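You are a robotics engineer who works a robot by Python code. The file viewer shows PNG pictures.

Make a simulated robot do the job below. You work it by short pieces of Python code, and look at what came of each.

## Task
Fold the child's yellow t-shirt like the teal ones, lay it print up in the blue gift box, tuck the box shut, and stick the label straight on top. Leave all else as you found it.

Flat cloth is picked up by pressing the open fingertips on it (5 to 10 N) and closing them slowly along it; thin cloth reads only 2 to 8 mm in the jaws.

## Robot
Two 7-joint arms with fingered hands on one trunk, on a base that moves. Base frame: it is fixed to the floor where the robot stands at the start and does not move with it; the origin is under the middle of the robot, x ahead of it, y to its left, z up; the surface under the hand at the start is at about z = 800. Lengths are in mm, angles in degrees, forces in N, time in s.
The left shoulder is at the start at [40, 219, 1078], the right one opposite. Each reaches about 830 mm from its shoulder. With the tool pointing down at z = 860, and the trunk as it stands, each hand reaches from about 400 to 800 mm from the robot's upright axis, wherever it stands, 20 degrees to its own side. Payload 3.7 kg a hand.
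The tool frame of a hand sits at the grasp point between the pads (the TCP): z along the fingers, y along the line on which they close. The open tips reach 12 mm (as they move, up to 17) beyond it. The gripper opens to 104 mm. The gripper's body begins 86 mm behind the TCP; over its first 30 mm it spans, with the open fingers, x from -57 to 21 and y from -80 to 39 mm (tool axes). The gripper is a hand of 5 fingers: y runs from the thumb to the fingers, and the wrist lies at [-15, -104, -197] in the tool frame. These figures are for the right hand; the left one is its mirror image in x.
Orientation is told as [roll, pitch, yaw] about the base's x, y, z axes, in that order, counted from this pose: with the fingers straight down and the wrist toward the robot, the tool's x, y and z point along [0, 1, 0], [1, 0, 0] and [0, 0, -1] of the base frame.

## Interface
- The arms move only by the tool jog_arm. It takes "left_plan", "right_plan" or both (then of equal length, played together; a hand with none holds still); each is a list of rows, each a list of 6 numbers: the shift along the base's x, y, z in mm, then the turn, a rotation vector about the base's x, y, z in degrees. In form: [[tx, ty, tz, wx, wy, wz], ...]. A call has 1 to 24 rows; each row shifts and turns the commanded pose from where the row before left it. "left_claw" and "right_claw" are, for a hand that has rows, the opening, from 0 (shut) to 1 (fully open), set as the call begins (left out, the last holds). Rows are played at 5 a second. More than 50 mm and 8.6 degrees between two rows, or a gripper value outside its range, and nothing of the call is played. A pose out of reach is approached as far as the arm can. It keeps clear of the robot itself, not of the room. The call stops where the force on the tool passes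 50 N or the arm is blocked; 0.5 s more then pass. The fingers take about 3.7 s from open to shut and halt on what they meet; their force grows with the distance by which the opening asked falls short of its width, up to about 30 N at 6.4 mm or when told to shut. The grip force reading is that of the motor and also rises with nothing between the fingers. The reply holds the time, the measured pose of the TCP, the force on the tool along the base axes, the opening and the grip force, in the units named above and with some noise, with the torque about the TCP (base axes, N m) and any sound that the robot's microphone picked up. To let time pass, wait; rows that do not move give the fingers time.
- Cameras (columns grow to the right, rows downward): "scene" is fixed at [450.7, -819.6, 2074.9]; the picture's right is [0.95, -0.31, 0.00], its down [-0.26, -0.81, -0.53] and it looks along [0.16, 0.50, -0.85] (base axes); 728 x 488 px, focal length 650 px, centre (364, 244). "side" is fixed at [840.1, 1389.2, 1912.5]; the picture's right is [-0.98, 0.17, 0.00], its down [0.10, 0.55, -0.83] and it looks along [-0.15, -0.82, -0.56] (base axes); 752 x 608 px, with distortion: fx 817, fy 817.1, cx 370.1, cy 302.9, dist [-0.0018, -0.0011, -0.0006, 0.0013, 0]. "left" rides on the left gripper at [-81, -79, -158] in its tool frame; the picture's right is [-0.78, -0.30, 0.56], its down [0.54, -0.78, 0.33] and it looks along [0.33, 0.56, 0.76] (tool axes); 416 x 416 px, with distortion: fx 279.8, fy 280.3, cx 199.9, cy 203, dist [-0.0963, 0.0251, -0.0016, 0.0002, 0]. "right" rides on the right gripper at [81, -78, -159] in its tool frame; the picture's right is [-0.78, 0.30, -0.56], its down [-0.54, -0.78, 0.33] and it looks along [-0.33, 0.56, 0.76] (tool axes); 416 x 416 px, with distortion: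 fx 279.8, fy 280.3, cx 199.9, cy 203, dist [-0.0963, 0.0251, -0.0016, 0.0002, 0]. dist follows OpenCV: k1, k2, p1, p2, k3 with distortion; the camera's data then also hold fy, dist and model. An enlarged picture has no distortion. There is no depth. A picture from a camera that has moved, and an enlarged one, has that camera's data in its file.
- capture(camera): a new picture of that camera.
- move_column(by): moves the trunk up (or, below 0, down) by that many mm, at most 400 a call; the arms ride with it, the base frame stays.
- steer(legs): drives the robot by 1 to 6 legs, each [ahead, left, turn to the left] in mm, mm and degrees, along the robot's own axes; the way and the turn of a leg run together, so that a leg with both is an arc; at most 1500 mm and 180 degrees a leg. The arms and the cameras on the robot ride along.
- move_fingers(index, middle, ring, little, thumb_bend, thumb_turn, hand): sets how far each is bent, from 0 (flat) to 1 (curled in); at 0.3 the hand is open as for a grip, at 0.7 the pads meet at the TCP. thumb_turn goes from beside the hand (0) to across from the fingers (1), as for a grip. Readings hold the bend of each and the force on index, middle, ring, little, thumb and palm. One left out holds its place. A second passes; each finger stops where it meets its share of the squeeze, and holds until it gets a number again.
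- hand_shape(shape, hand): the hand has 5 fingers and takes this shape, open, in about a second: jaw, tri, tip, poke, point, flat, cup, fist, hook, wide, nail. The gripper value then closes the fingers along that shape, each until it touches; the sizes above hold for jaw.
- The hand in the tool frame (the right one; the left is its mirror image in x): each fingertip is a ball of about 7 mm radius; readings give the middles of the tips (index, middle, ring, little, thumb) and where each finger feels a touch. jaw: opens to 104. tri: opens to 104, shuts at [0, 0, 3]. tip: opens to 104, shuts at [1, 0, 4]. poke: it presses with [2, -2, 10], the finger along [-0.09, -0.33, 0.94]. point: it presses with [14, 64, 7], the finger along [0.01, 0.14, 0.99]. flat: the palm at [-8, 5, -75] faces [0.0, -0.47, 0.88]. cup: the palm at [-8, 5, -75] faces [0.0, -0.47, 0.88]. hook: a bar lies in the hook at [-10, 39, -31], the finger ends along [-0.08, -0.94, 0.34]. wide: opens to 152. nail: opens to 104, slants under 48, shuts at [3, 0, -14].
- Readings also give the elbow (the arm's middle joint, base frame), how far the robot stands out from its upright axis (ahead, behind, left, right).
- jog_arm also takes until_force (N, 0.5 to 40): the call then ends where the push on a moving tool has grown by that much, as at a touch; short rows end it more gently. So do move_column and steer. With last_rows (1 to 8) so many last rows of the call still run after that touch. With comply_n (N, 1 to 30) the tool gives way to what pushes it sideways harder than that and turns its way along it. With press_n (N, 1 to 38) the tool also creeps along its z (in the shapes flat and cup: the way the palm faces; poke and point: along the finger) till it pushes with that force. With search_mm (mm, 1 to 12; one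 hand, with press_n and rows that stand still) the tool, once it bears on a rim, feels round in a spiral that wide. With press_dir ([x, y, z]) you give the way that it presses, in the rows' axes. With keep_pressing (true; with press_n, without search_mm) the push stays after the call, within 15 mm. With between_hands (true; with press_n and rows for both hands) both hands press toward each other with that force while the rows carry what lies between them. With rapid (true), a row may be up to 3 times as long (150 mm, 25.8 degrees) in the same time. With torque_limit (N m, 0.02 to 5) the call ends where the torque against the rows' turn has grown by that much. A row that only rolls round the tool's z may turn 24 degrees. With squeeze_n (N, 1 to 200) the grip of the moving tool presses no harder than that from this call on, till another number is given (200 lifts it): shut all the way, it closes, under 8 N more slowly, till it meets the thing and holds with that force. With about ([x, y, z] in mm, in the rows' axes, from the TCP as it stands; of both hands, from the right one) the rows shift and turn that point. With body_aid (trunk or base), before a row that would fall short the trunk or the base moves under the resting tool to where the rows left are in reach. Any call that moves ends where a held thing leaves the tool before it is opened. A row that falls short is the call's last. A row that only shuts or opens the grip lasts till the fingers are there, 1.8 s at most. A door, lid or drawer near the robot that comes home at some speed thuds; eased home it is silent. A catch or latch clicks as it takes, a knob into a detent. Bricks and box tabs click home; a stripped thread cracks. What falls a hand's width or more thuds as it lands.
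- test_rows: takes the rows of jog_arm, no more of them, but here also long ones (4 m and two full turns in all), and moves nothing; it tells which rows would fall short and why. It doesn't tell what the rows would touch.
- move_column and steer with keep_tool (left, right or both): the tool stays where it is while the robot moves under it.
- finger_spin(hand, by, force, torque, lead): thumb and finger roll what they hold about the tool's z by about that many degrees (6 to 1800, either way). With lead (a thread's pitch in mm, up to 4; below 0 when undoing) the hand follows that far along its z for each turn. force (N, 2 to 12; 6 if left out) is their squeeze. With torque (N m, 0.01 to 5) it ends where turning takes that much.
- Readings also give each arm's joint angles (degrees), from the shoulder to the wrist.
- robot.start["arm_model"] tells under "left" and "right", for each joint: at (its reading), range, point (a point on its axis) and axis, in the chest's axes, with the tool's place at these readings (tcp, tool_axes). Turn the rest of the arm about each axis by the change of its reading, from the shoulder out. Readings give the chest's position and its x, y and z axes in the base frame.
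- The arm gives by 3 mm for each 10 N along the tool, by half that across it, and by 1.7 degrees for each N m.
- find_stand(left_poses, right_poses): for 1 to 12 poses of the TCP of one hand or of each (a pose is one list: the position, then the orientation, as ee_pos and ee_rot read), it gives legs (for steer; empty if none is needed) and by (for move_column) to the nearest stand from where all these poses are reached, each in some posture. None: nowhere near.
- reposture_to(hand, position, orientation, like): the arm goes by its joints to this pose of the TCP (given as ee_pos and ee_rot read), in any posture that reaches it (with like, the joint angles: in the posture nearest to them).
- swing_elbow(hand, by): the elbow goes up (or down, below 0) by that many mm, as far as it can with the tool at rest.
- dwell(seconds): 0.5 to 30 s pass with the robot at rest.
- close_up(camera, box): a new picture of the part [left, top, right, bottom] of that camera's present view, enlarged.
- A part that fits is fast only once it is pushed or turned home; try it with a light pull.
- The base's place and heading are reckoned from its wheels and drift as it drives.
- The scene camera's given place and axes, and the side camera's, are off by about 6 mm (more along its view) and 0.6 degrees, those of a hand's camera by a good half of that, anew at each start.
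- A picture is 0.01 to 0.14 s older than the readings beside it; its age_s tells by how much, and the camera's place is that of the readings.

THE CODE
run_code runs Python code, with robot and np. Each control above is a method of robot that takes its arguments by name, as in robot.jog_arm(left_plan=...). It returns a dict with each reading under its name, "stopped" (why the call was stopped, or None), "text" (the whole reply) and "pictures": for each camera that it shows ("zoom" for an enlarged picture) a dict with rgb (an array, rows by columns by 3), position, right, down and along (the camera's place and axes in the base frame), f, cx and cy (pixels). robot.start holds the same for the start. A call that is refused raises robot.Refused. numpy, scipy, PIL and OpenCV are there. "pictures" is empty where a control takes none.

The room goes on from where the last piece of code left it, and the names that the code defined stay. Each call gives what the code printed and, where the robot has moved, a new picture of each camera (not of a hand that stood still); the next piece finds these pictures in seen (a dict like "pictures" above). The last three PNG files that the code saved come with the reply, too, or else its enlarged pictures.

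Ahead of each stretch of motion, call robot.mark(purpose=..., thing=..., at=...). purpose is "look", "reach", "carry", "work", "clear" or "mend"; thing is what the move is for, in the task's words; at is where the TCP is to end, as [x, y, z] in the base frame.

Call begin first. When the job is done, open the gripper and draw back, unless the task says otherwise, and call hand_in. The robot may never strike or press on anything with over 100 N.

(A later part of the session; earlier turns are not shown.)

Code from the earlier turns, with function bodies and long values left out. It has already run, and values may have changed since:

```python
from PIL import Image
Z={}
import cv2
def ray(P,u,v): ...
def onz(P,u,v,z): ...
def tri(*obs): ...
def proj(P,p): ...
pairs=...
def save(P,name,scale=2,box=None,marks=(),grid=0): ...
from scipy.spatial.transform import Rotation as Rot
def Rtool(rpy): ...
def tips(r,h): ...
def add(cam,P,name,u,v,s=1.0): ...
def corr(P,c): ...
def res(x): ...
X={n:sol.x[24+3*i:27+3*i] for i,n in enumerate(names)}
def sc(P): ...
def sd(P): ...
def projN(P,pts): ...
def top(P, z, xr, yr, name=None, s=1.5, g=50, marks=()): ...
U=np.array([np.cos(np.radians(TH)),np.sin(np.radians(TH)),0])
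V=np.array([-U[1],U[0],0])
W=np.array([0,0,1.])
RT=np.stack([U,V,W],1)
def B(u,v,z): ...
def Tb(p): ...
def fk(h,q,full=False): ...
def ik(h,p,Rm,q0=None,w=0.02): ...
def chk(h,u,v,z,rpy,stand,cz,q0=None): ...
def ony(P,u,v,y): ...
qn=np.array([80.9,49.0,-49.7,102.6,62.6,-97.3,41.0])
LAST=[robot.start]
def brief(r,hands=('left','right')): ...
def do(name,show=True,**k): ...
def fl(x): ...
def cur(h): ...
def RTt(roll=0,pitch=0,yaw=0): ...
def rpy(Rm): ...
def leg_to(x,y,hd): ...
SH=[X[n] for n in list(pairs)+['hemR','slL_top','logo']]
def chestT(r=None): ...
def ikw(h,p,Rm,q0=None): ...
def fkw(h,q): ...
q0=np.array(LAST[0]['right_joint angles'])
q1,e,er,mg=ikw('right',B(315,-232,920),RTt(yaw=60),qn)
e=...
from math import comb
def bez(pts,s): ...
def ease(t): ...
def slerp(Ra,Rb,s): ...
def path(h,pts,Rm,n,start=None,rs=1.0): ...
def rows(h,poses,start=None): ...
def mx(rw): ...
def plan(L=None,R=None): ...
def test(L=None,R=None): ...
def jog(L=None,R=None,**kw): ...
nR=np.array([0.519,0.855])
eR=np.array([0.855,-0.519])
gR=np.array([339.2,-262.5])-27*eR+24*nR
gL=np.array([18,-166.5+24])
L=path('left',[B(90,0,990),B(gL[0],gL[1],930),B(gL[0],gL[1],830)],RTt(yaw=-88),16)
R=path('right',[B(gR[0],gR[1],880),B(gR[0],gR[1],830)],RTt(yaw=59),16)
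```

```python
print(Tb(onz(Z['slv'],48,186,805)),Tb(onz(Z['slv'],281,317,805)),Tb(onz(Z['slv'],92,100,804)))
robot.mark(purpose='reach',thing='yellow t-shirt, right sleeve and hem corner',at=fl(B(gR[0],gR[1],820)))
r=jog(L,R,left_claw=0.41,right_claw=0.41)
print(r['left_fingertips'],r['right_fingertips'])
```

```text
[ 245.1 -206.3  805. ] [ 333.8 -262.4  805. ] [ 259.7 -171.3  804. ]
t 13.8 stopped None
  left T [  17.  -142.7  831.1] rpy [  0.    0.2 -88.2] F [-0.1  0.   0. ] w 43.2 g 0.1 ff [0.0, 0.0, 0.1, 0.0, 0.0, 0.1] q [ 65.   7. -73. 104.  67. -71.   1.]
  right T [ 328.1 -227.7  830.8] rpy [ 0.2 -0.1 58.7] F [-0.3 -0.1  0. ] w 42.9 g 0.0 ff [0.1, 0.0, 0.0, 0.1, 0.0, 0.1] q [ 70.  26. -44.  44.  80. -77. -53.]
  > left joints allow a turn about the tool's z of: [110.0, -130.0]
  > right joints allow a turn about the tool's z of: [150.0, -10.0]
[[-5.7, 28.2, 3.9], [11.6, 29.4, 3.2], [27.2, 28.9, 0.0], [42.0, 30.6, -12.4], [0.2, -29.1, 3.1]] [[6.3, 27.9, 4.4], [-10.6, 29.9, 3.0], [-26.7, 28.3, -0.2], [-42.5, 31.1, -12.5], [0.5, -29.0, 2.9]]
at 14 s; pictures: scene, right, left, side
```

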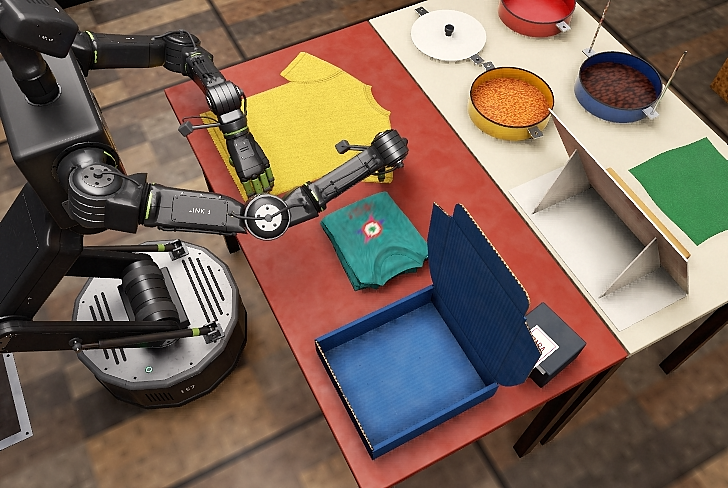

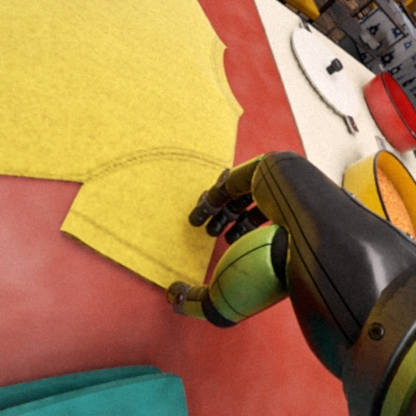

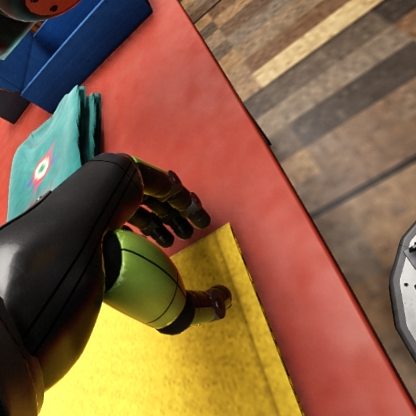

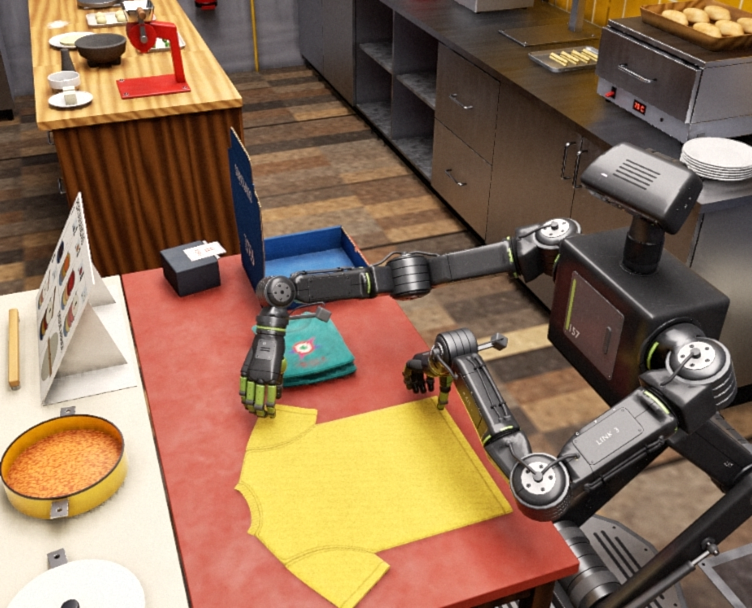

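```python
print(Tb(onz(seen['left'],229,223,804)),Tb(onz(seen['left'],171,257,804)),Tb(onz(seen['right'],61,230,805)))
Z0=[[0,0,0,0,0,0]]
robot.mark(purpose='work',thing='yellow t-shirt, pinch right sleeve and hem corner',at=fl(B(gR[0],gR[1],812)))
r=do('jog_arm',left_plan=[[0,0,-7,0,0,0],[0,0,-4,0,0,0]]+Z0*3,right_plan=[[0,0,-7,0,0,0],[0,0,-4,0,0,0]]+Z0*3,press_n=6)
print(r['text'])
```

```text
[   0.4 -168.8  804. ] [  61.6 -168.9  804. ] [ 245.5 -205.5  805. ]
t 15.1 stopped None
  left T [  16.3 -143.   814.9] rpy [  0.1   0.1 -88.2] F [-0.  -0.1  8.1] w 43.2 g 0.2 ff [0.1, 0.0, 0.0, 0.1, 0.1, 0.0] q [ 63.   7. -74. 103.  65. -69.  -0.]
  right T [ 328.5 -227.4  814.7] rpy [ 0.1 -0.4 58.7] F [-0.8 -0.3  6.4] w 42.9 g 0.1 ff [0.0, 0.1, 0.0, 0.1, 1.2, 0.0] q [ 69.  25. -43.  42.  80. -75. -55.]
  > left joints allow a turn about the tool's z of: [110.0, -130.0]
  > right joints allow a turn about the tool's z of: [150.0, -10.0]
time: 15.1
left_ee_pos: [487.1, 152.1, 814.9]
left_ee_rot: [0.1, 0.1, -78.5]
left_force: [0.0, -0.1, 8.1]
left_mean force: [-0.1, -0.02, 5.21]
left_wrist_torque: [0.11, 0.05, -0.01]
left_gripper_width: 43.2
left_grip_force: 0.2
left_shape: jaw
left_bend: [0.53, 0.54, 0.53, 0.54, 0.52, 1.0]
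left_finger forces: [0.1, 0.0, 0.0, 0.1, 0.1, 0.0]
left_fingertips: [[-5.7, 28.2, 3.9], [11.5, 28.0, 4.6], [27.2, 28.9, 0.0], [42.0, 30.6, -12.4], [0.7, -29.5, 3.7]]
left_joint angles: [62.9, 7.2, -74.3, 102.8, 65.3, -69.4, -0.2]
left_elbow: [405.0, 531.0, 939.2]
right_ee_pos: [809.0, 121.2, 814.7]
right_ee_rot: [0.1, -0.4, 68.4]
right_force: [-0.7, -0.4, 6.4]
right_mean force: [-0.22, -0.55, 4.7]
right_wrist_torque: [0.12, -0.03, 0.03]
right_gripper_width: 42.9
right_grip_force: 0.1
right_shape: jaw
right_bend: [0.54, 0.54, 0.53, 0.53, 0.53, 1.0]
right_finger forces: [0.0, 0.1, 0.0, 0.1, 1.2, 0.0]
right_fingertips: [[6.3, 27.9, 4.4], [-11.2, 27.9, 3.8], [-26.7, 28.3, -0.2], [-42.5, 31.1, -12.5], [0.5, -29.0, 2.9]]
right_touch: [-, -, -, -, [4.2, -33.6, 11.7]]
right_joint angles: [68.7, 25.4, -43.4, 41.7, 79.8, -75.3, -55.1]
right_elbow: [497.9, -43.9, 985.8]
left joints allow a turn about the tool's z of: [110.0, -130.0]
right joints allow a turn about the tool's z of: [150.0, -10.0]
trunk travel left (down, up): [-316.0, 156.0]
robot x, y, heading: [127.7, 237.3, 9.9]
stands out: [720.0, 390.0, 300.0, 420.0]
chest position: [126.8, 238.7, 1078.0]
chest axes: [[0.9852, 0.1713, -0.0008], [-0.1713, 0.9852, 0.0007], [0.0009, -0.0006, 1.0]]
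at 15 s; pictures: scene, right, left, side
```

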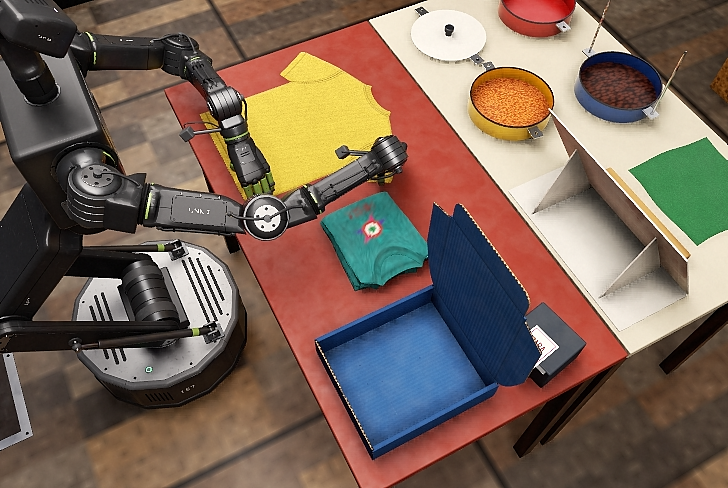

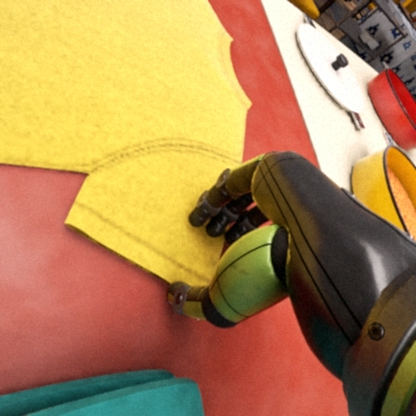

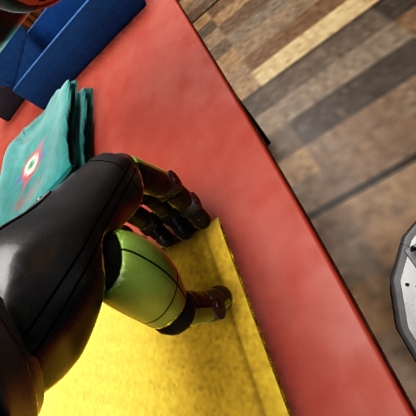

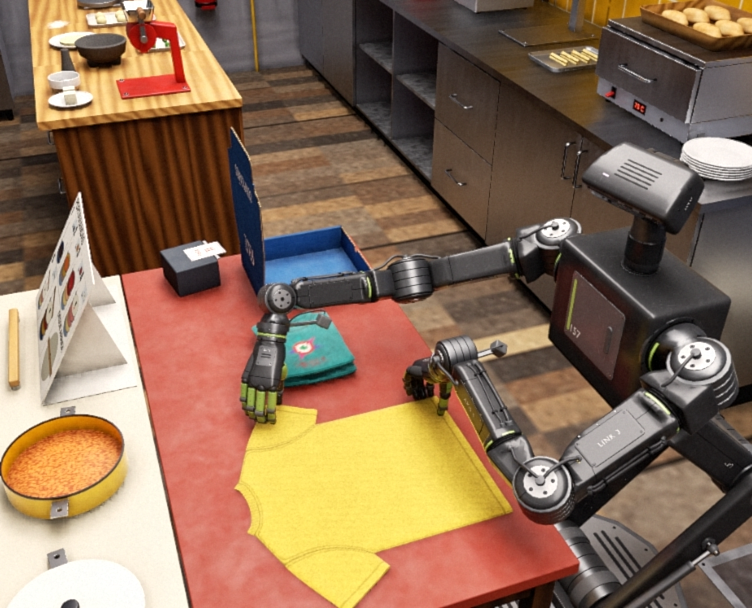

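```python
def sh(du,dv,dz): return fl(du*U+dv*V+dz*W)+[0.,0.,0.]
Lr=[sh(0,2.4,0)]*8+Z0*3; Rr=[sh(2.4*nR[0],2.4*nR[1],0)]*8+Z0*3
r=do('jog_arm',left_plan=Lr,right_plan=Rr,left_claw=0,right_claw=0,press_n=6)
print(r['left_fingertips'],r['right_fingertips'])
z1=robot.close_up(camera='left',box=[120,170,280,330]);z2=robot.close_up(camera='right',box=[110,170,270,330])
```

```text
t 17.8 stopped None
  left T [  16.8 -123.9  814.9] rpy [  0.1   0.1 -88.2] F [-0.5  0.3  4.4] w 0.0 g 30.3 ff [0.0, 0.0, 0.1, 0.0, 0.0, 0.0] q [ 62.  11. -74. 106.  66. -70.  -1.]
  right T [ 338.2 -211.4  816.1] rpy [ 0.1 -0.3 58.8] F [-1.5 -1.1  6.6] w 0.0 g 29.9 ff [0.1, 0.0, 0.1, 0.0, 0.0, 0.0] q [ 71.  22. -44.  37.  79. -75. -56.]
  > left joints allow a turn about the tool's z of: [130.0, -150.0]
  > right joints allow a turn about the tool's z of: [140.0, -10.0]
[[-5.5, 4.8, 4.7], [12.8, 2.9, 3.9], [28.0, 0.0, -0.2], [41.0, 1.6, -12.3], [0.7, -8.1, 3.3]] [[6.2, 4.3, 5.2], [-10.3, 3.4, 3.7], [-26.9, -0.5, 0.7], [-43.2, 1.6, -12.1], [0.4, -9.7, 4.1]]
at 19 s; pictures: scene, right, left, side, 031_zoom.png, 032_zoom.png
```

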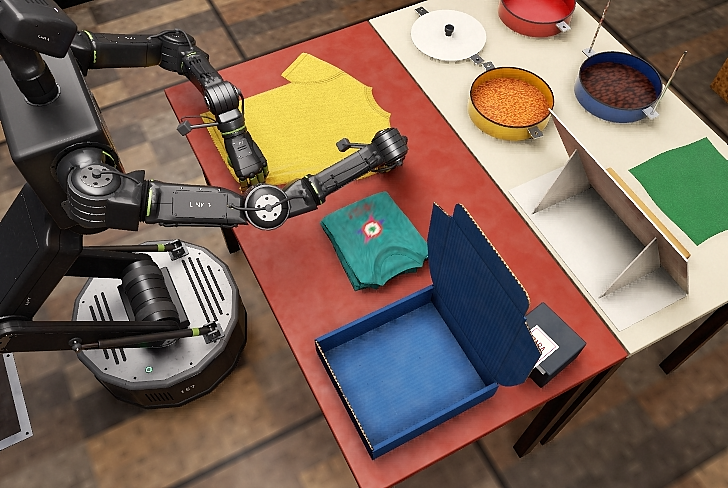

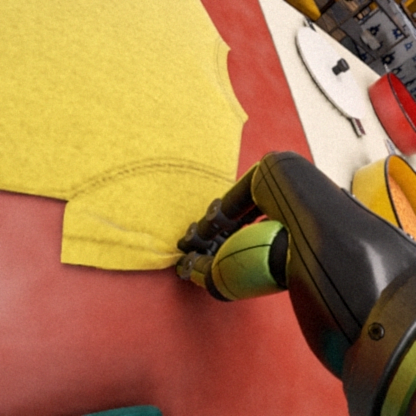

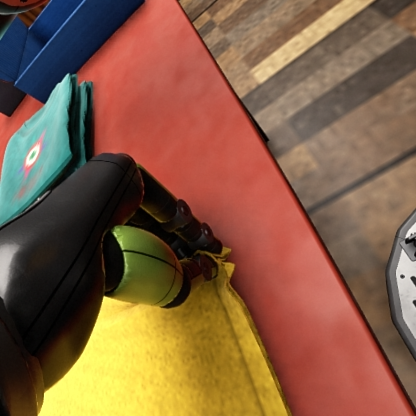

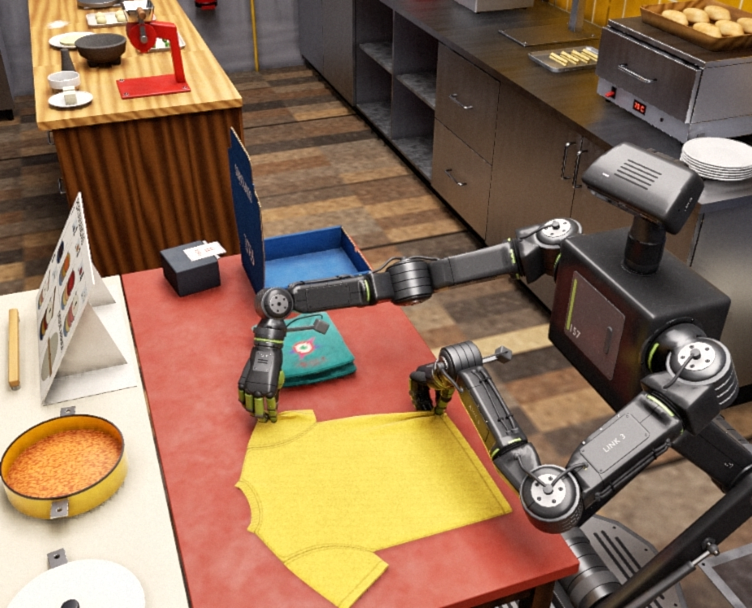

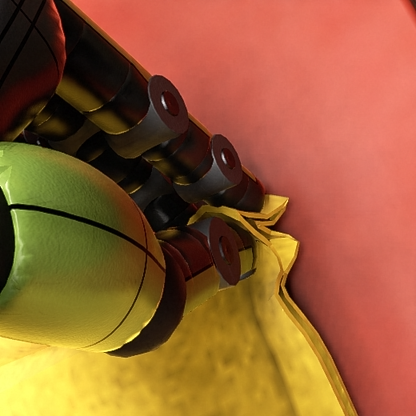

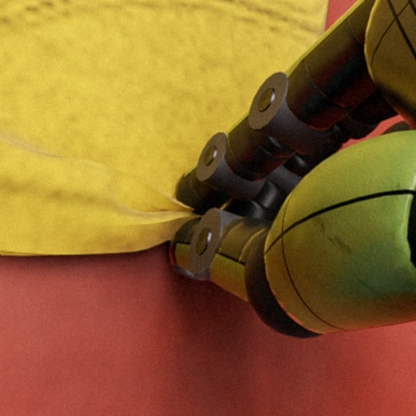

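```python
def RR(yaw,roll=0,pitch=0):
    return RT@Rot.from_euler('x',roll,degrees=True).as_matrix()@Rot.from_euler('y',pitch,degrees=True).as_matrix()@Rtool([0,0,yaw])
def arc(h,end,Rend,hz,ts,ex=1.6):
    p0,Ra=cur(h);p0=Tb(p0);end=np.array(end,float);out=[]
    for t in ts:
        th=np.pi*t;c,s=np.cos(th),np.sin(th);k=(abs(c)**ex+abs(s)**ex)**(-1/ex)
        f=(1-k*c)/2;p=p0+(end-p0)*f;p[2]+=hz*k*s
        out.append((B(*p),slerp(Ra,Rend,t)))
    return out
ts=[ease(i/20) for i in range(1,21)]
AL=arc('left',(15,-54,826),RR(-90,-30),34,ts)
AR=arc('right',(333,30,826),RR(68,-10,-18),108,ts)
t=test(AL,AR)
for h,A in(('left',AL),('right',AR)):
    for i in (9,19): print(h,Tb(A[i][0]),ikw(h,*A[i],LAST[0][h+'_joint angles']))
top(sd(seen['side']),803,(380,950),(50,650),'a.png',s=1.5,marks=SH)
```

```text
{'left_plan': (np.float64(7.5), np.float64(2.0)), 'right_plan': (np.float64(25.0), np.float64(1.5))}
every row is in reach
left fingertips at the last pose, as now bent (base frame): [[465.0, 233.0, 821.0], [484.0, 238.0, 822.0], [498.0, 245.0, 823.0], [511.0, 252.0, 835.0], [472.0, 246.0, 818.0]]
right fingertips at the last pose, as now bent (base frame): [[767.0, 380.0, 816.0], [782.0, 377.0, 821.0], [796.0, 371.0, 830.0], [806.0, 372.0, 848.0], [770.0, 365.0, 818.0]]
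left [ 15.9 -88.9 854.4] (array([ 56.7,  23.7, -65.3, 115.8,  73.3, -59.2,  -9.1]), np.float64(0.0025405759028149684), np.float64(0.0014520878340273146), np.float64(28.159087065818042))
left [ 15. -54. 826.] (array([ 39.3,  33.9, -56.6, 116.6,  86. , -46.3, -34.7]), np.float64(0.007095307388179931), np.float64(0.005438328824190091), np.float64(27.36054867320128))
right [335.6 -90.7 929. ] (array([ 79.1,  16.2, -51.2,  53.7,  72.5, -76.1, -38.6]), np.float64(0.004462791502264577), np.float64(0.0019705807185196305), np.float64(38.94529210130936))
right [333.  30. 826.] (array([ 70.5,   3.3, -59. ,  52.3,  57.7, -60.7, -35.9]), np.float64(0.003992209244288075), np.float64(0.003429228291739032), np.float64(26.335316453912398))
at 20 s; pictures: scene, side, a.png
```

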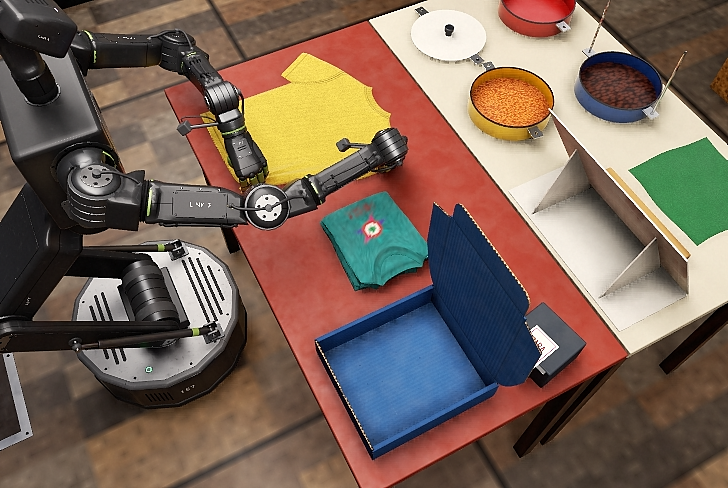

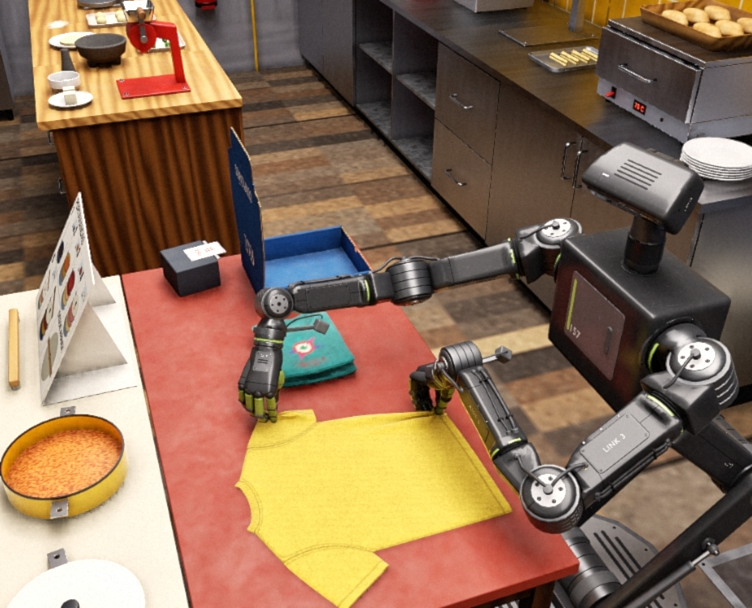

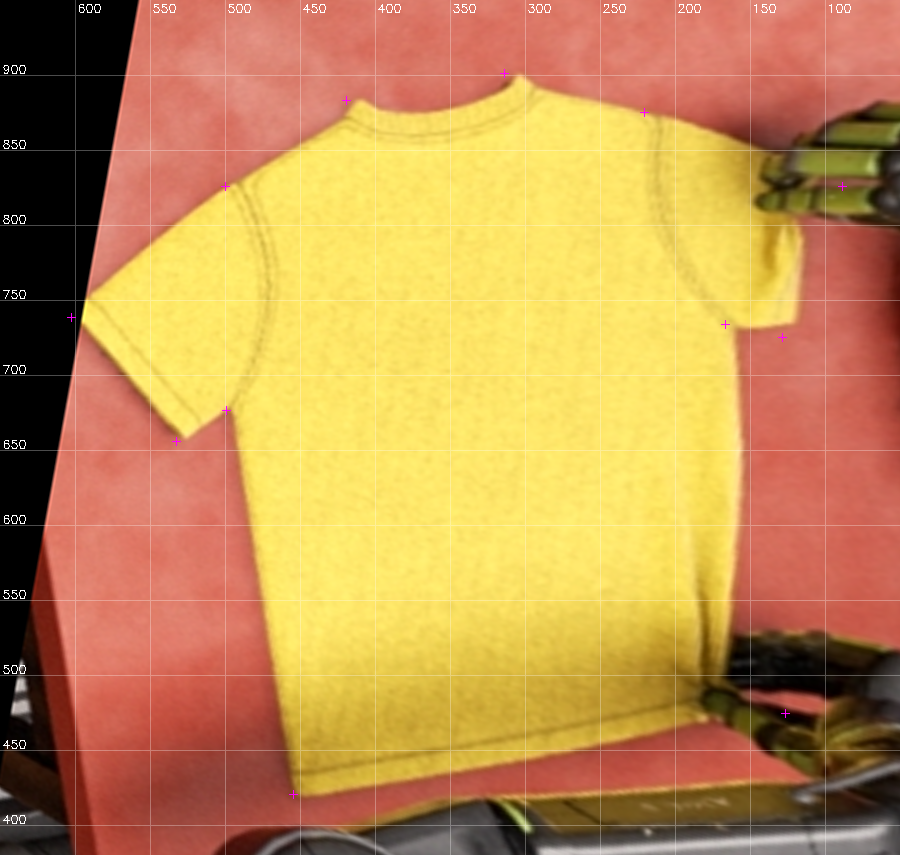

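```python
AL=arc('left',(15,-55,826),RR(-90,-30),34,ts)
AR=arc('right',(333,21,826),RR(68,-10,-18),104,ts)
robot.mark(purpose='work',thing='yellow t-shirt, fold the right side in',at=fl(AR[-1][0]))
r=jog(AL,AR)
z1=robot.close_up(camera='side',box=[220,370,520,608])
```

```text
t 24.8 stopped None
  left T [ 15.3 -54.1 823.7] rpy [ -0.2 -30.1 -89.9] F [-0.2  2.2  1.2] w 0.0 g 30.0 ff [0.0, 0.0, 0.0, 0.0, 0.0, 0.0] q [ 42.  35. -60. 117.  86. -44. -34.]
  right T [333.2  20.9 821.7] rpy [-20.    3.1  69. ] F [-0.8 -0.5  0.8] w 0.0 g 30.2 ff [0.1, 0.0, 0.0, 0.1, 0.0, 0.0] q [ 70.   5. -58.  54.  57. -62. -36.]
  > left joints allow a turn about the tool's z of: [180.0, -110.0]
  > right joints allow a turn about the tool's z of: [90.0, -30.0]
at 25 s; pictures: scene, right, left, side, 037_zoom.png
```

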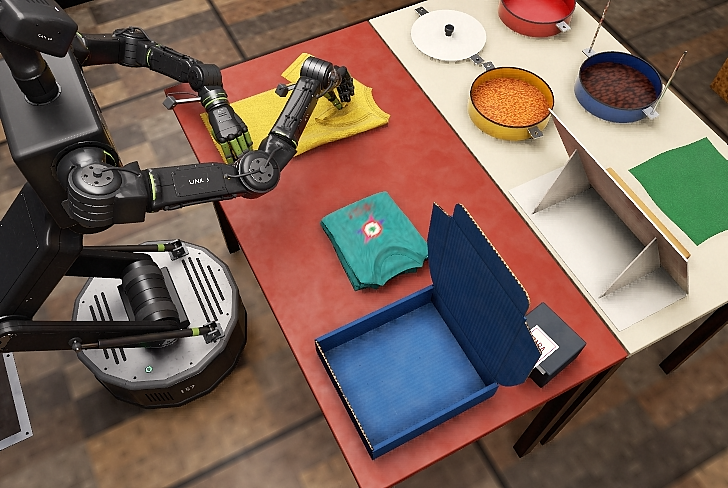

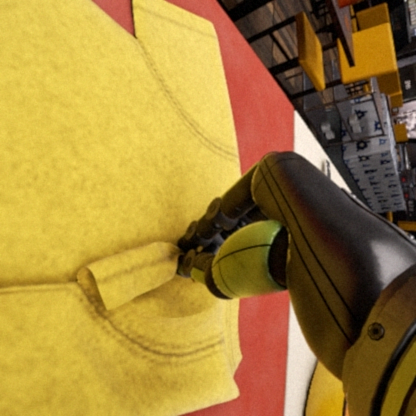

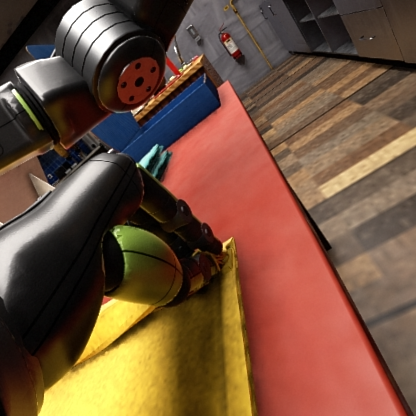

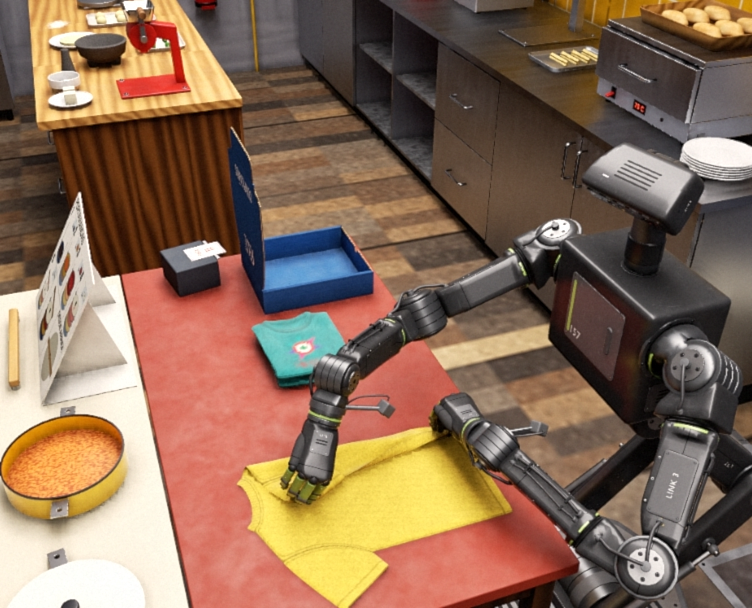

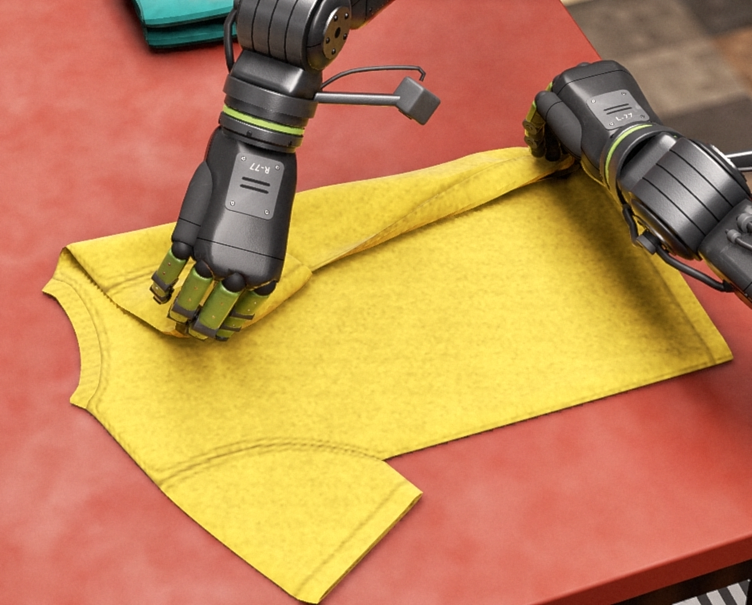

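```python
def topT(P,z,ur,vr,name=None,s=1.5,g=50,marks=(),lines=()):
    Q=dict(P);Q['position']=Tb(P['position'])
    for k in('right','down','along'):Q[k]=np.array(P[k])@RT
    im=top(Q,z,ur,vr,None,s,g,marks)
    for v in lines: c=int(round((vr[1]-v)*s));cv2.line(im,(c,0),(c,im.shape[0]),(255,0,255),1)
    if name: Image.fromarray(im).save(name)
    return im
topT(sd(z1['pictures']['zoom']),806,(-60,490),(-280,280),'a.png',lines=(-88,88))
topT(sc(seen['scene']),806,(-60,490),(-280,280),'b.png',lines=(-88,88))
z2=robot.close_up(camera='left',box=[100,180,300,380]);save(z2['pictures']['zoom'],'c.png',1.5)
```

```text
at 25 s; pictures: a.png, b.png, c.png
```

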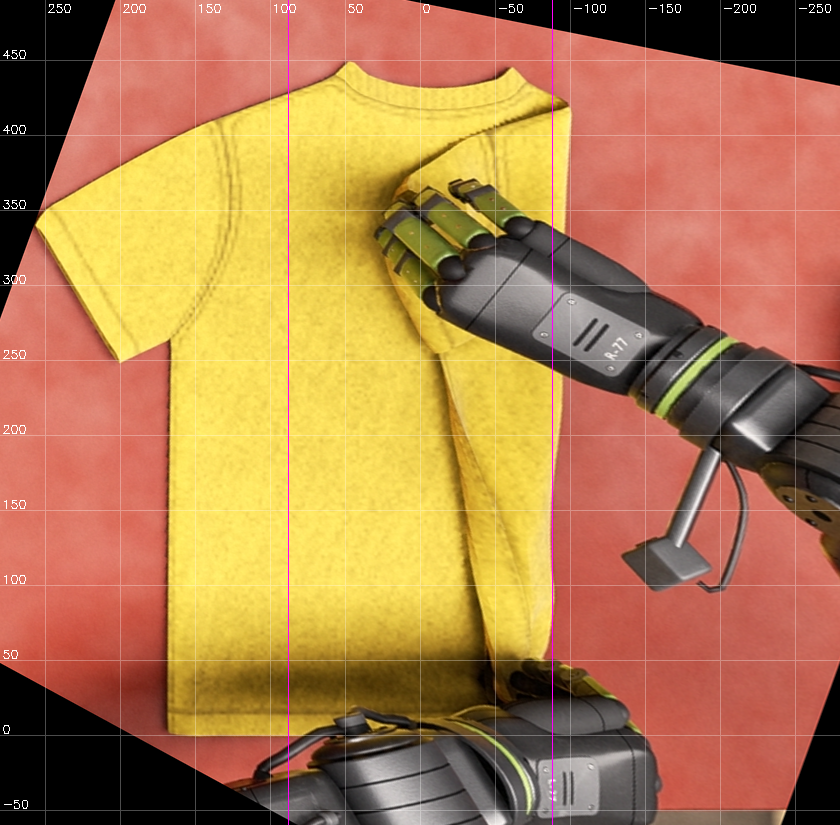

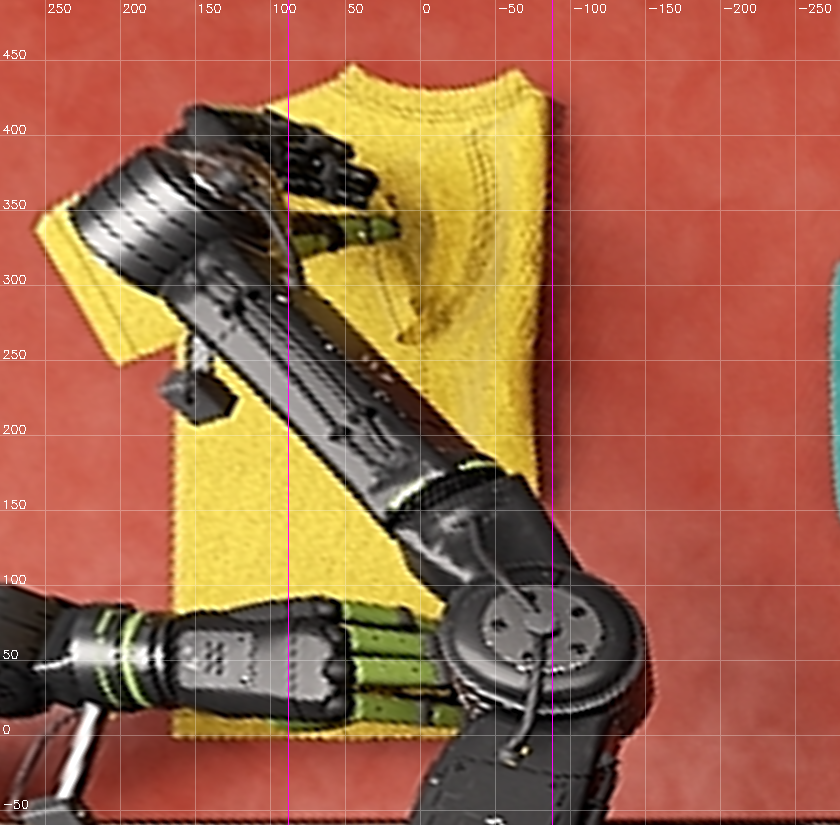

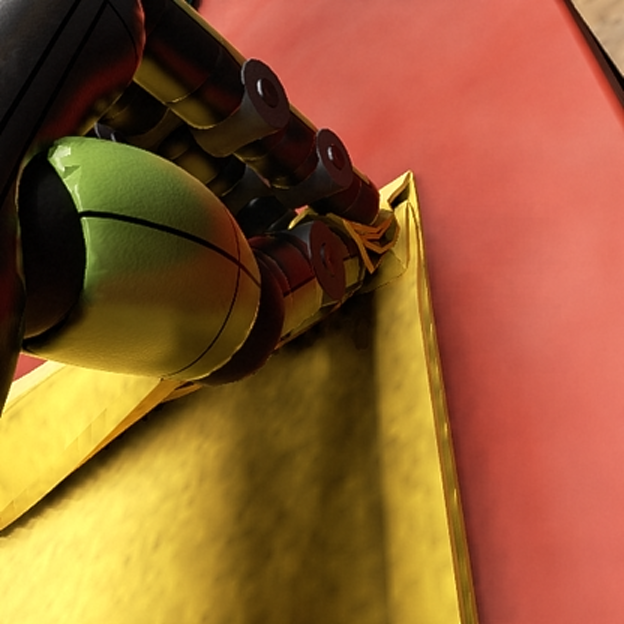

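```python
print(Tb(onz(z2['pictures']['zoom'],411/1.5,172/1.5,808)))
def rel(h,offs,Rend=None):
    p,Ra=cur(h);Rend=Ra if Rend is None else Rend;n=len(offs)
    return [(p+o[0]*U+o[1]*V+o[2]*W,slerp(Ra,Rend,(i+1)/n)) for i,o in enumerate(offs)]
oL=[(0,0,1),(0,1,3),(0,3,5),(0,7,7),(0,14,9),(0,23,10),(0,33,11),(0,44,13),(0,56,18),(0,68,28),(0,80,44),(0,92,66)]
oR=[(0,0,1),(0,2,4),(0,6,7),(-1,12,9),(-2,20,11),(-4,30,12),(-6,41,13),(-9,52,15),(-12,62,21),(-16,70,32),(-22,76,48),(-30,80,70)]
L=rel('left',oL);R=rel('right',oR)
robot.mark(purpose='clear',thing='yellow t-shirt, right side',at=fl(R[-1][0]))
r=jog(L,R,left_claw=0.3,right_claw=0.3)
z1=robot.close_up(camera='side',box=[220,370,520,608])
```

```text
[ -1.7 -77.3 808. ]
t 27.7 stopped None
  left T [ 14.8  38.  889.6] rpy [ -0.3 -30.2 -89.8] F [-0.5  1.3 -0.3] w 32.4 g 0.0 ff [0.0, 0.0, 0.0, 0.0, 0.0, 0.0] q [ 43.  51. -48. 124. 106. -50. -40.]
  right T [303.5 100.5 891.2] rpy [-20.1   3.1  68.9] F [-0.3 -0.  -0.6] w 33.3 g 0.0 ff [0.0, 0.0, 0.0, 0.1, 0.0, 0.1] q [ 82.  -1. -71.  55.  65. -63. -22.]
  > left joints allow a turn about the tool's z of: [170.0, -50.0]
  > right joints allow a turn about the tool's z of: [100.0, -30.0]
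at 28 s; pictures: scene, right, left, side, 041_zoom.png
```

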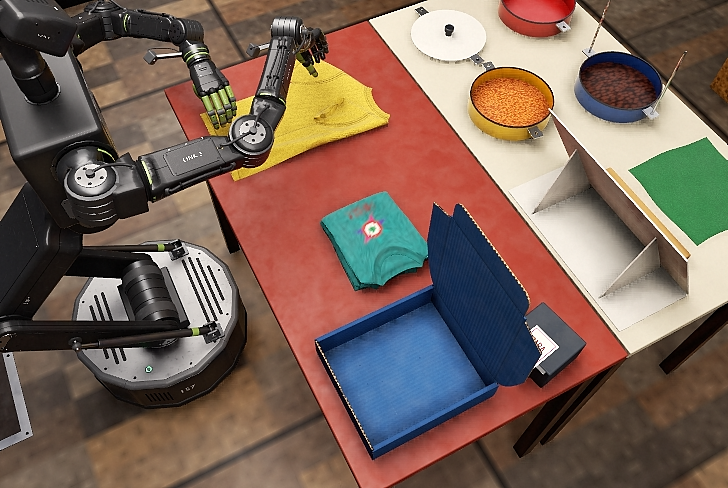

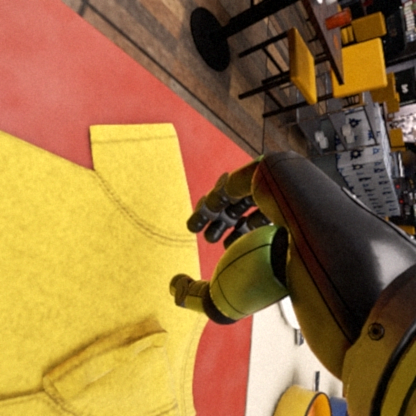

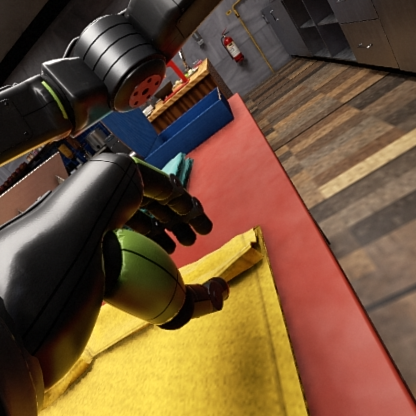

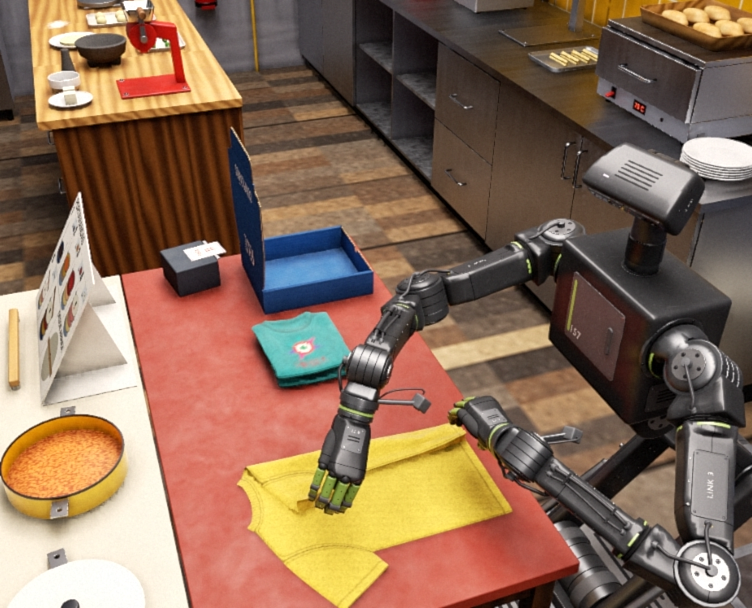

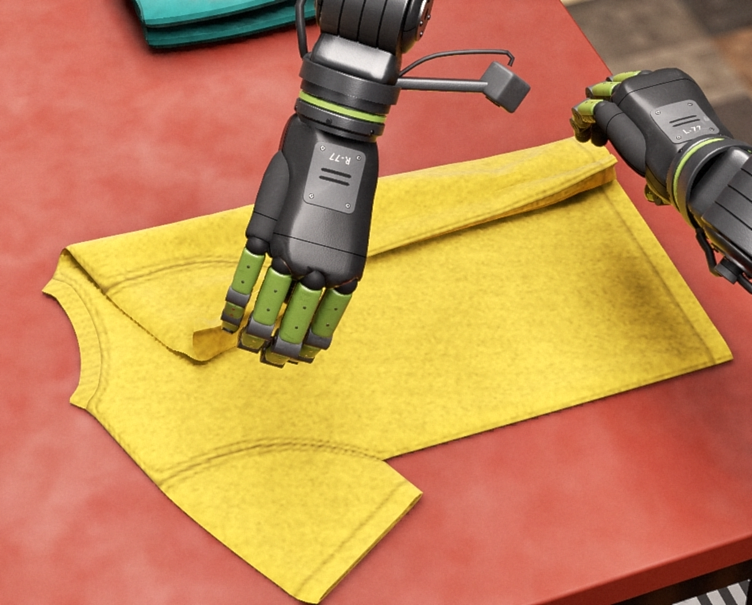

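```python
za=robot.close_up(camera='left',box=[140,200,300,360])['pictures']['zoom']
zb=robot.close_up(camera='right',box=[20,266,200,416])['pictures']['zoom']
zc=robot.close_up(camera='scene',box=[200,70,400,200])['pictures']['zoom']
zd=robot.close_up(camera='side',box=[380,400,490,490])['pictures']['zoom']
im=np.hstack([cv2.resize(za['rgb'],(624,624)),cv2.resize(zb['rgb'],(624,624))]);Image.fromarray(im).save('a.png')
save(zc,'b.png',1.5);save(zd,'c.png',1)
```

```text
at 28 s; pictures: a.png, b.png, c.png
```

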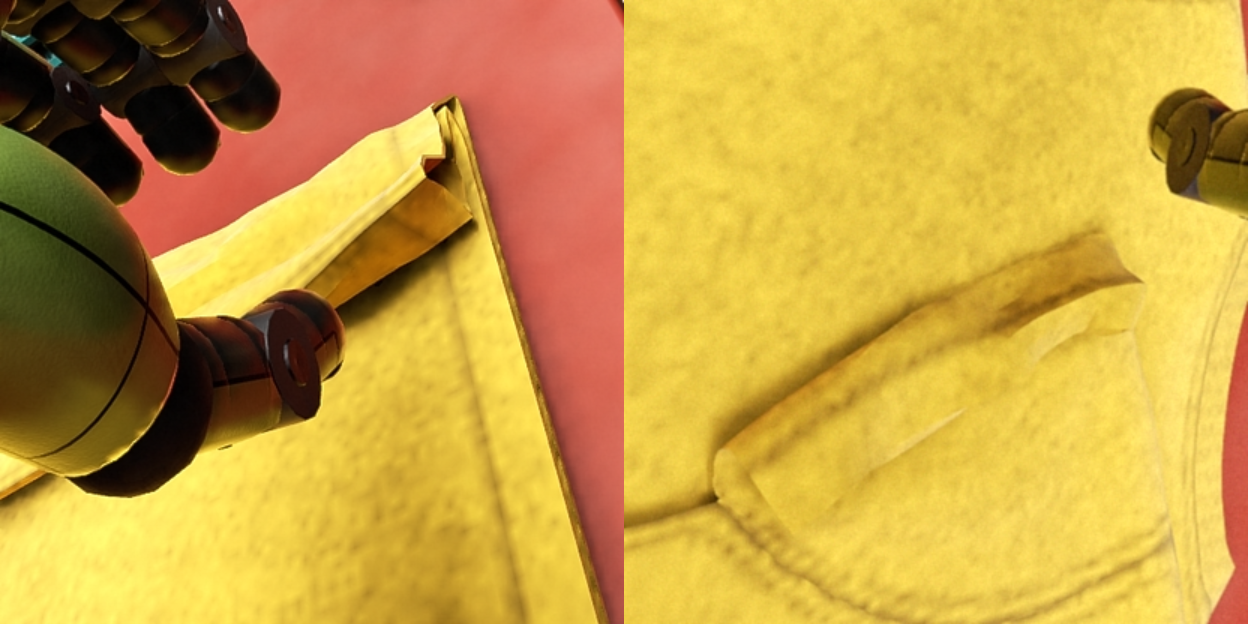

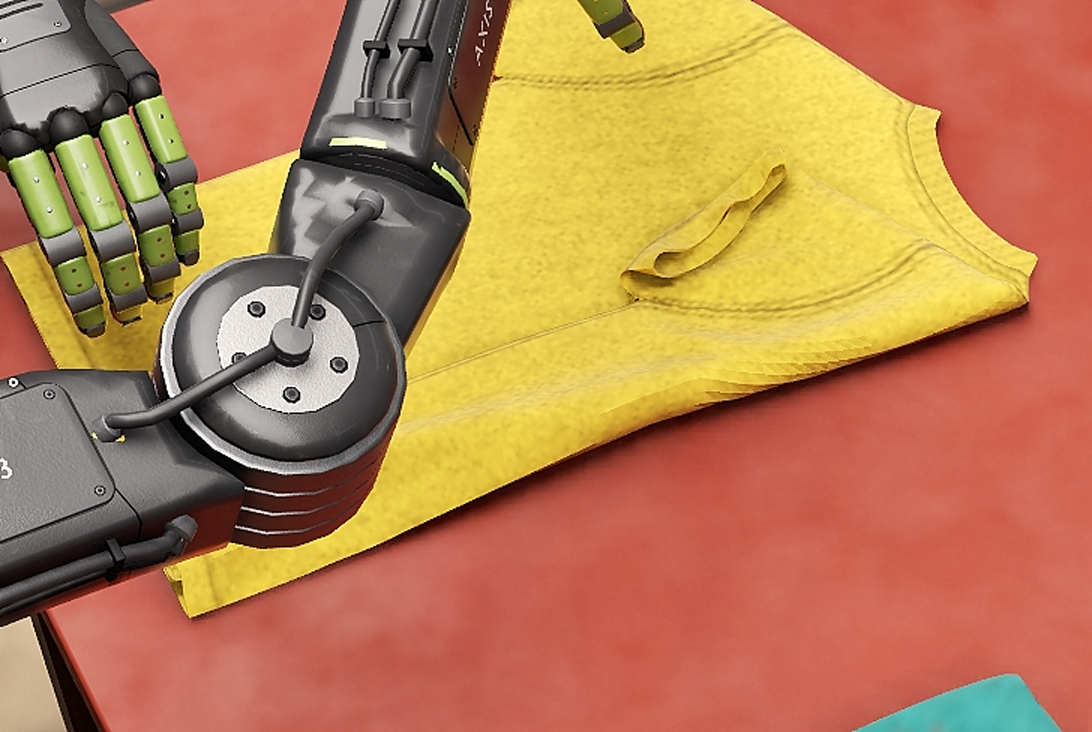

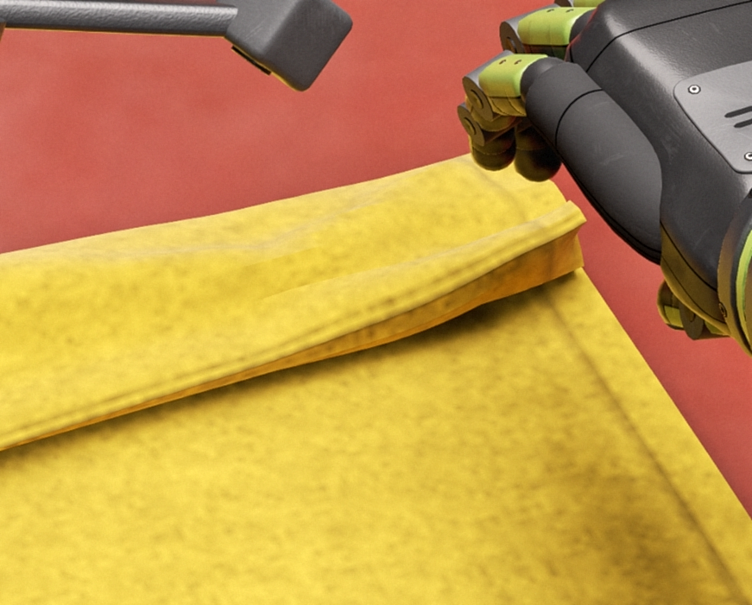

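```python
zs=z1['pictures']['zoom']
k=416/624
print('sleeve tip',*[Tb(x) if i==0 else x for i,x in enumerate(tri((sc(zc),785/1.5,167/1.5),(sd(zs),194,332),(zb,(1142-624)*k,283*k)))])
print('sleeve low',*[Tb(x) if i==0 else x for i,x in enumerate(tri((sc(zc),621/1.5,277/1.5),(zb,(716-624)*k,455*k)))])
print('sleeve low2',*[Tb(x) if i==0 else x for i,x in enumerate(tri((sc(zc),665/1.5,279/1.5),(zb,(795-624)*k,535*k)))])
print('hem up',*[Tb(x) if i==0 else x for i,x in enumerate(tri((za,424*k,160*k),(sd(zd),584,217)))])
print('hem base',*[Tb(x) if i==0 else x for i,x in enumerate(tri((za,473*k,219*k),(sd(zd),582,268)))])
print('hem fold',Tb(onz(za,457*k,97*k,808)),Tb(onz(sc(zc),190/1.5,617/1.5,806)),Tb(onz(sc(zc),690/1.5,412/1.5,808)),Tb(onz(sc(zc),1028/1.5,303/1.5,806)))
topT(sd(zs),808,(-60,490),(-280,280),'a.png',lines=(-88,88))
```

```text
sleeve tip [355.7  30.8 822. ] [1.4, 0.8, 1.6]
sleeve low [253.7   4.3 815.7] [2.2, 2.2]
sleeve low2 [270.4 -11.1 821.4] [1.7, 1.7]
hem up [  3.7 -21.4 831.8] [2.0, 2.0]
hem base [  3.3 -20.4 810.8] [0.6, 0.6]
hem fold [ -0.2 -75.5 808. ] [  0.2 -84.9 806. ] [251.5 -79.3 808. ] [425.9 -89.2 806. ]
at 28 s; pictures: a.png
```

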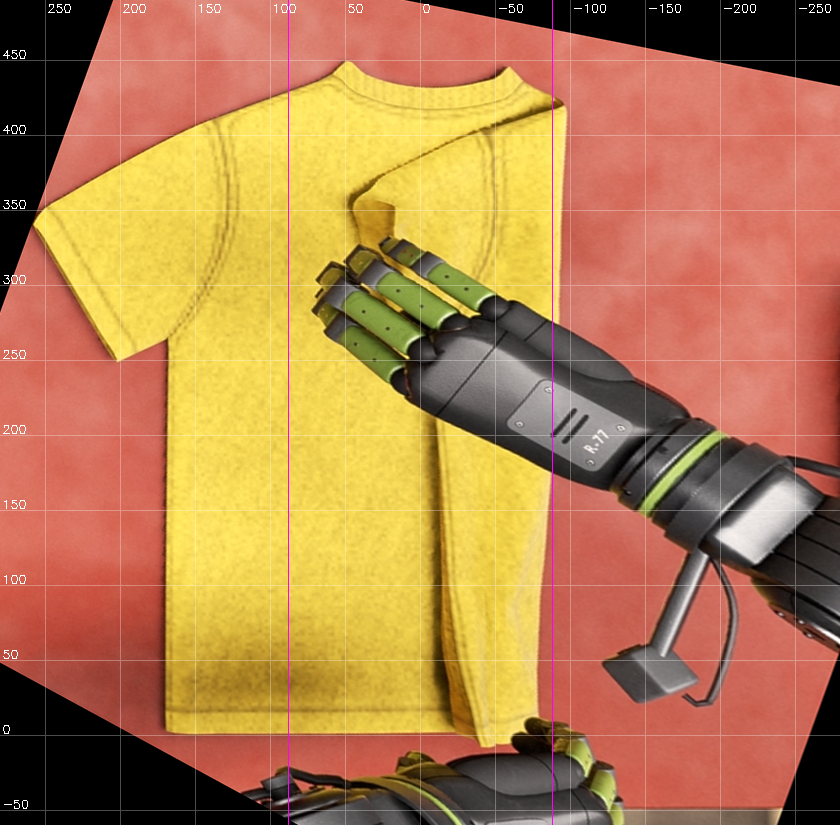

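```python
def tipoff(h,Rm,ft=None):
    ft=np.array(ft if ft is not None else LAST[0][h+'_fingertips']);return (ft@Rm.T)@RT
RL=RR(-90,0);RRr=RR(75,-10,-8)
print(tipoff('left',RL));print(tipoff('right',RRr))
zl=811+7-tipoff('left',RL)[:,2].min();zr=812+7-tipoff('right',RRr)[:,2].min();print(zl,zr)
fo=tipoff('right',RRr)[:2].mean(0)
def seg(h,a,b,Rm,n): return [(B(*(np.array(a,float)+(np.array(b,float)-np.array(a,float))*(i+1)/n)),Rm) for i in range(n)]
a0=(24,-30,zl+3);L=path('left',[B(22,-38,880),B(24,-38,850),B(*a0)],RL,8)+seg('left',a0,(24,-20,zl),RL,2)+seg('left',(24,-20,zl),(24,30,zl-2),RL,6)+seg('left',(24,30,zl-2),(26,60,zl+40),RL,3)
b0=(312-fo[0],-26-fo[1],zr+3);b1=(310-fo[0],-16-fo[1],zr);b2=(292-fo[0],62-fo[1],zr-1)
R=path('right',[B(b0[0],b0[1]-8,880),B(b0[0],b0[1]-8,850),B(*b0)],RRr,8)+seg('right',b0,b1,RRr,1)+seg('right',b1,b2,RRr,7)+seg('right',b2,(b2[0]-25,b2[1]+25,zr+45),RRr,3)
k=plan(L,R);print({a:mx(b) for a,b in k.items()})
for i in (7,15,18): print(ikw('right',*R[i],LAST[0]['right_joint angles']))
robot.mark(purpose='work',thing='yellow t-shirt, smooth the folded side',at=fl(R[-1][0]))
r=jog(L,R)
z1=robot.close_up(camera='side',box=[220,370,520,608]);zc=robot.close_up(camera='scene',box=[200,70,400,200])['pictures']['zoom']
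```

```text
[[ -6.1 -23.1  -3.9]
 [ 10.6 -23.4  -4.4]
 [ 26.6 -23.3   0. ]
 [ 43.3 -25.1  11.1]
 [ -0.7  23.6  -3.7]]
[[  0.3  22.   -8. ]
 [ 16.9  18.9  -4.8]
 [ 33.   16.3   2.2]
 [ 45.7  16.6  16.2]
 [ -5.7 -24.    0.1]]
822.4 827.0339998654227
{'left_plan': (np.float64(18.3), np.float64(4.9)), 'right_plan': (np.float64(29.1), np.float64(1.9))}
(array([ 75.3,  14.5, -66.3,  55.6,  78.8, -69.1, -43.8]), np.float64(0.0022824542145527494), np.float64(0.002282485549047283), np.float64(37.526734255757724))
(array([ 76.2,   5.1, -70. ,  53.9,  75.3, -66.5, -34.8]), np.float64(0.0026553197626484216), np.float64(0.0019313439807975786), np.float64(28.071341730137846))
(array([ 80.3,   5. , -70.8,  61.1,  75.6, -70.2, -26.3]), np.float64(0.0006556480110680834), np.float64(0.0010169927253165345), np.float64(27.97149870264999))
t 32.0 stopped None
  left T [ 26.   59.8 862.8] rpy [  0.2  -0.2 -90. ] F [-0.  -0.2 -0.1] w 32.4 g 0.0 ff [0.0, 0.0, 0.0, 0.1, 0.1, 0.0] q [ 64.  43. -63. 122.  89. -71. -17.]
  right T [258.2  66.7 872.8] rpy [-10.6   7.6  75.1] F [-0.3 -0.4 -0.2] w 30.0 g 0.0 ff [0.0, 0.0, 0.0, 0.0, 0.1, 0.0] q [ 80.   5. -69.  62.  74. -71. -26.]
  > left joints allow a turn about the tool's z of: [180.0, -150.0]
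  > right joints allow a turn about the tool's z of: [130.0, -30.0]
at 32 s; pictures: scene, right, left, side, 048_zoom.png, 049_zoom.png
```

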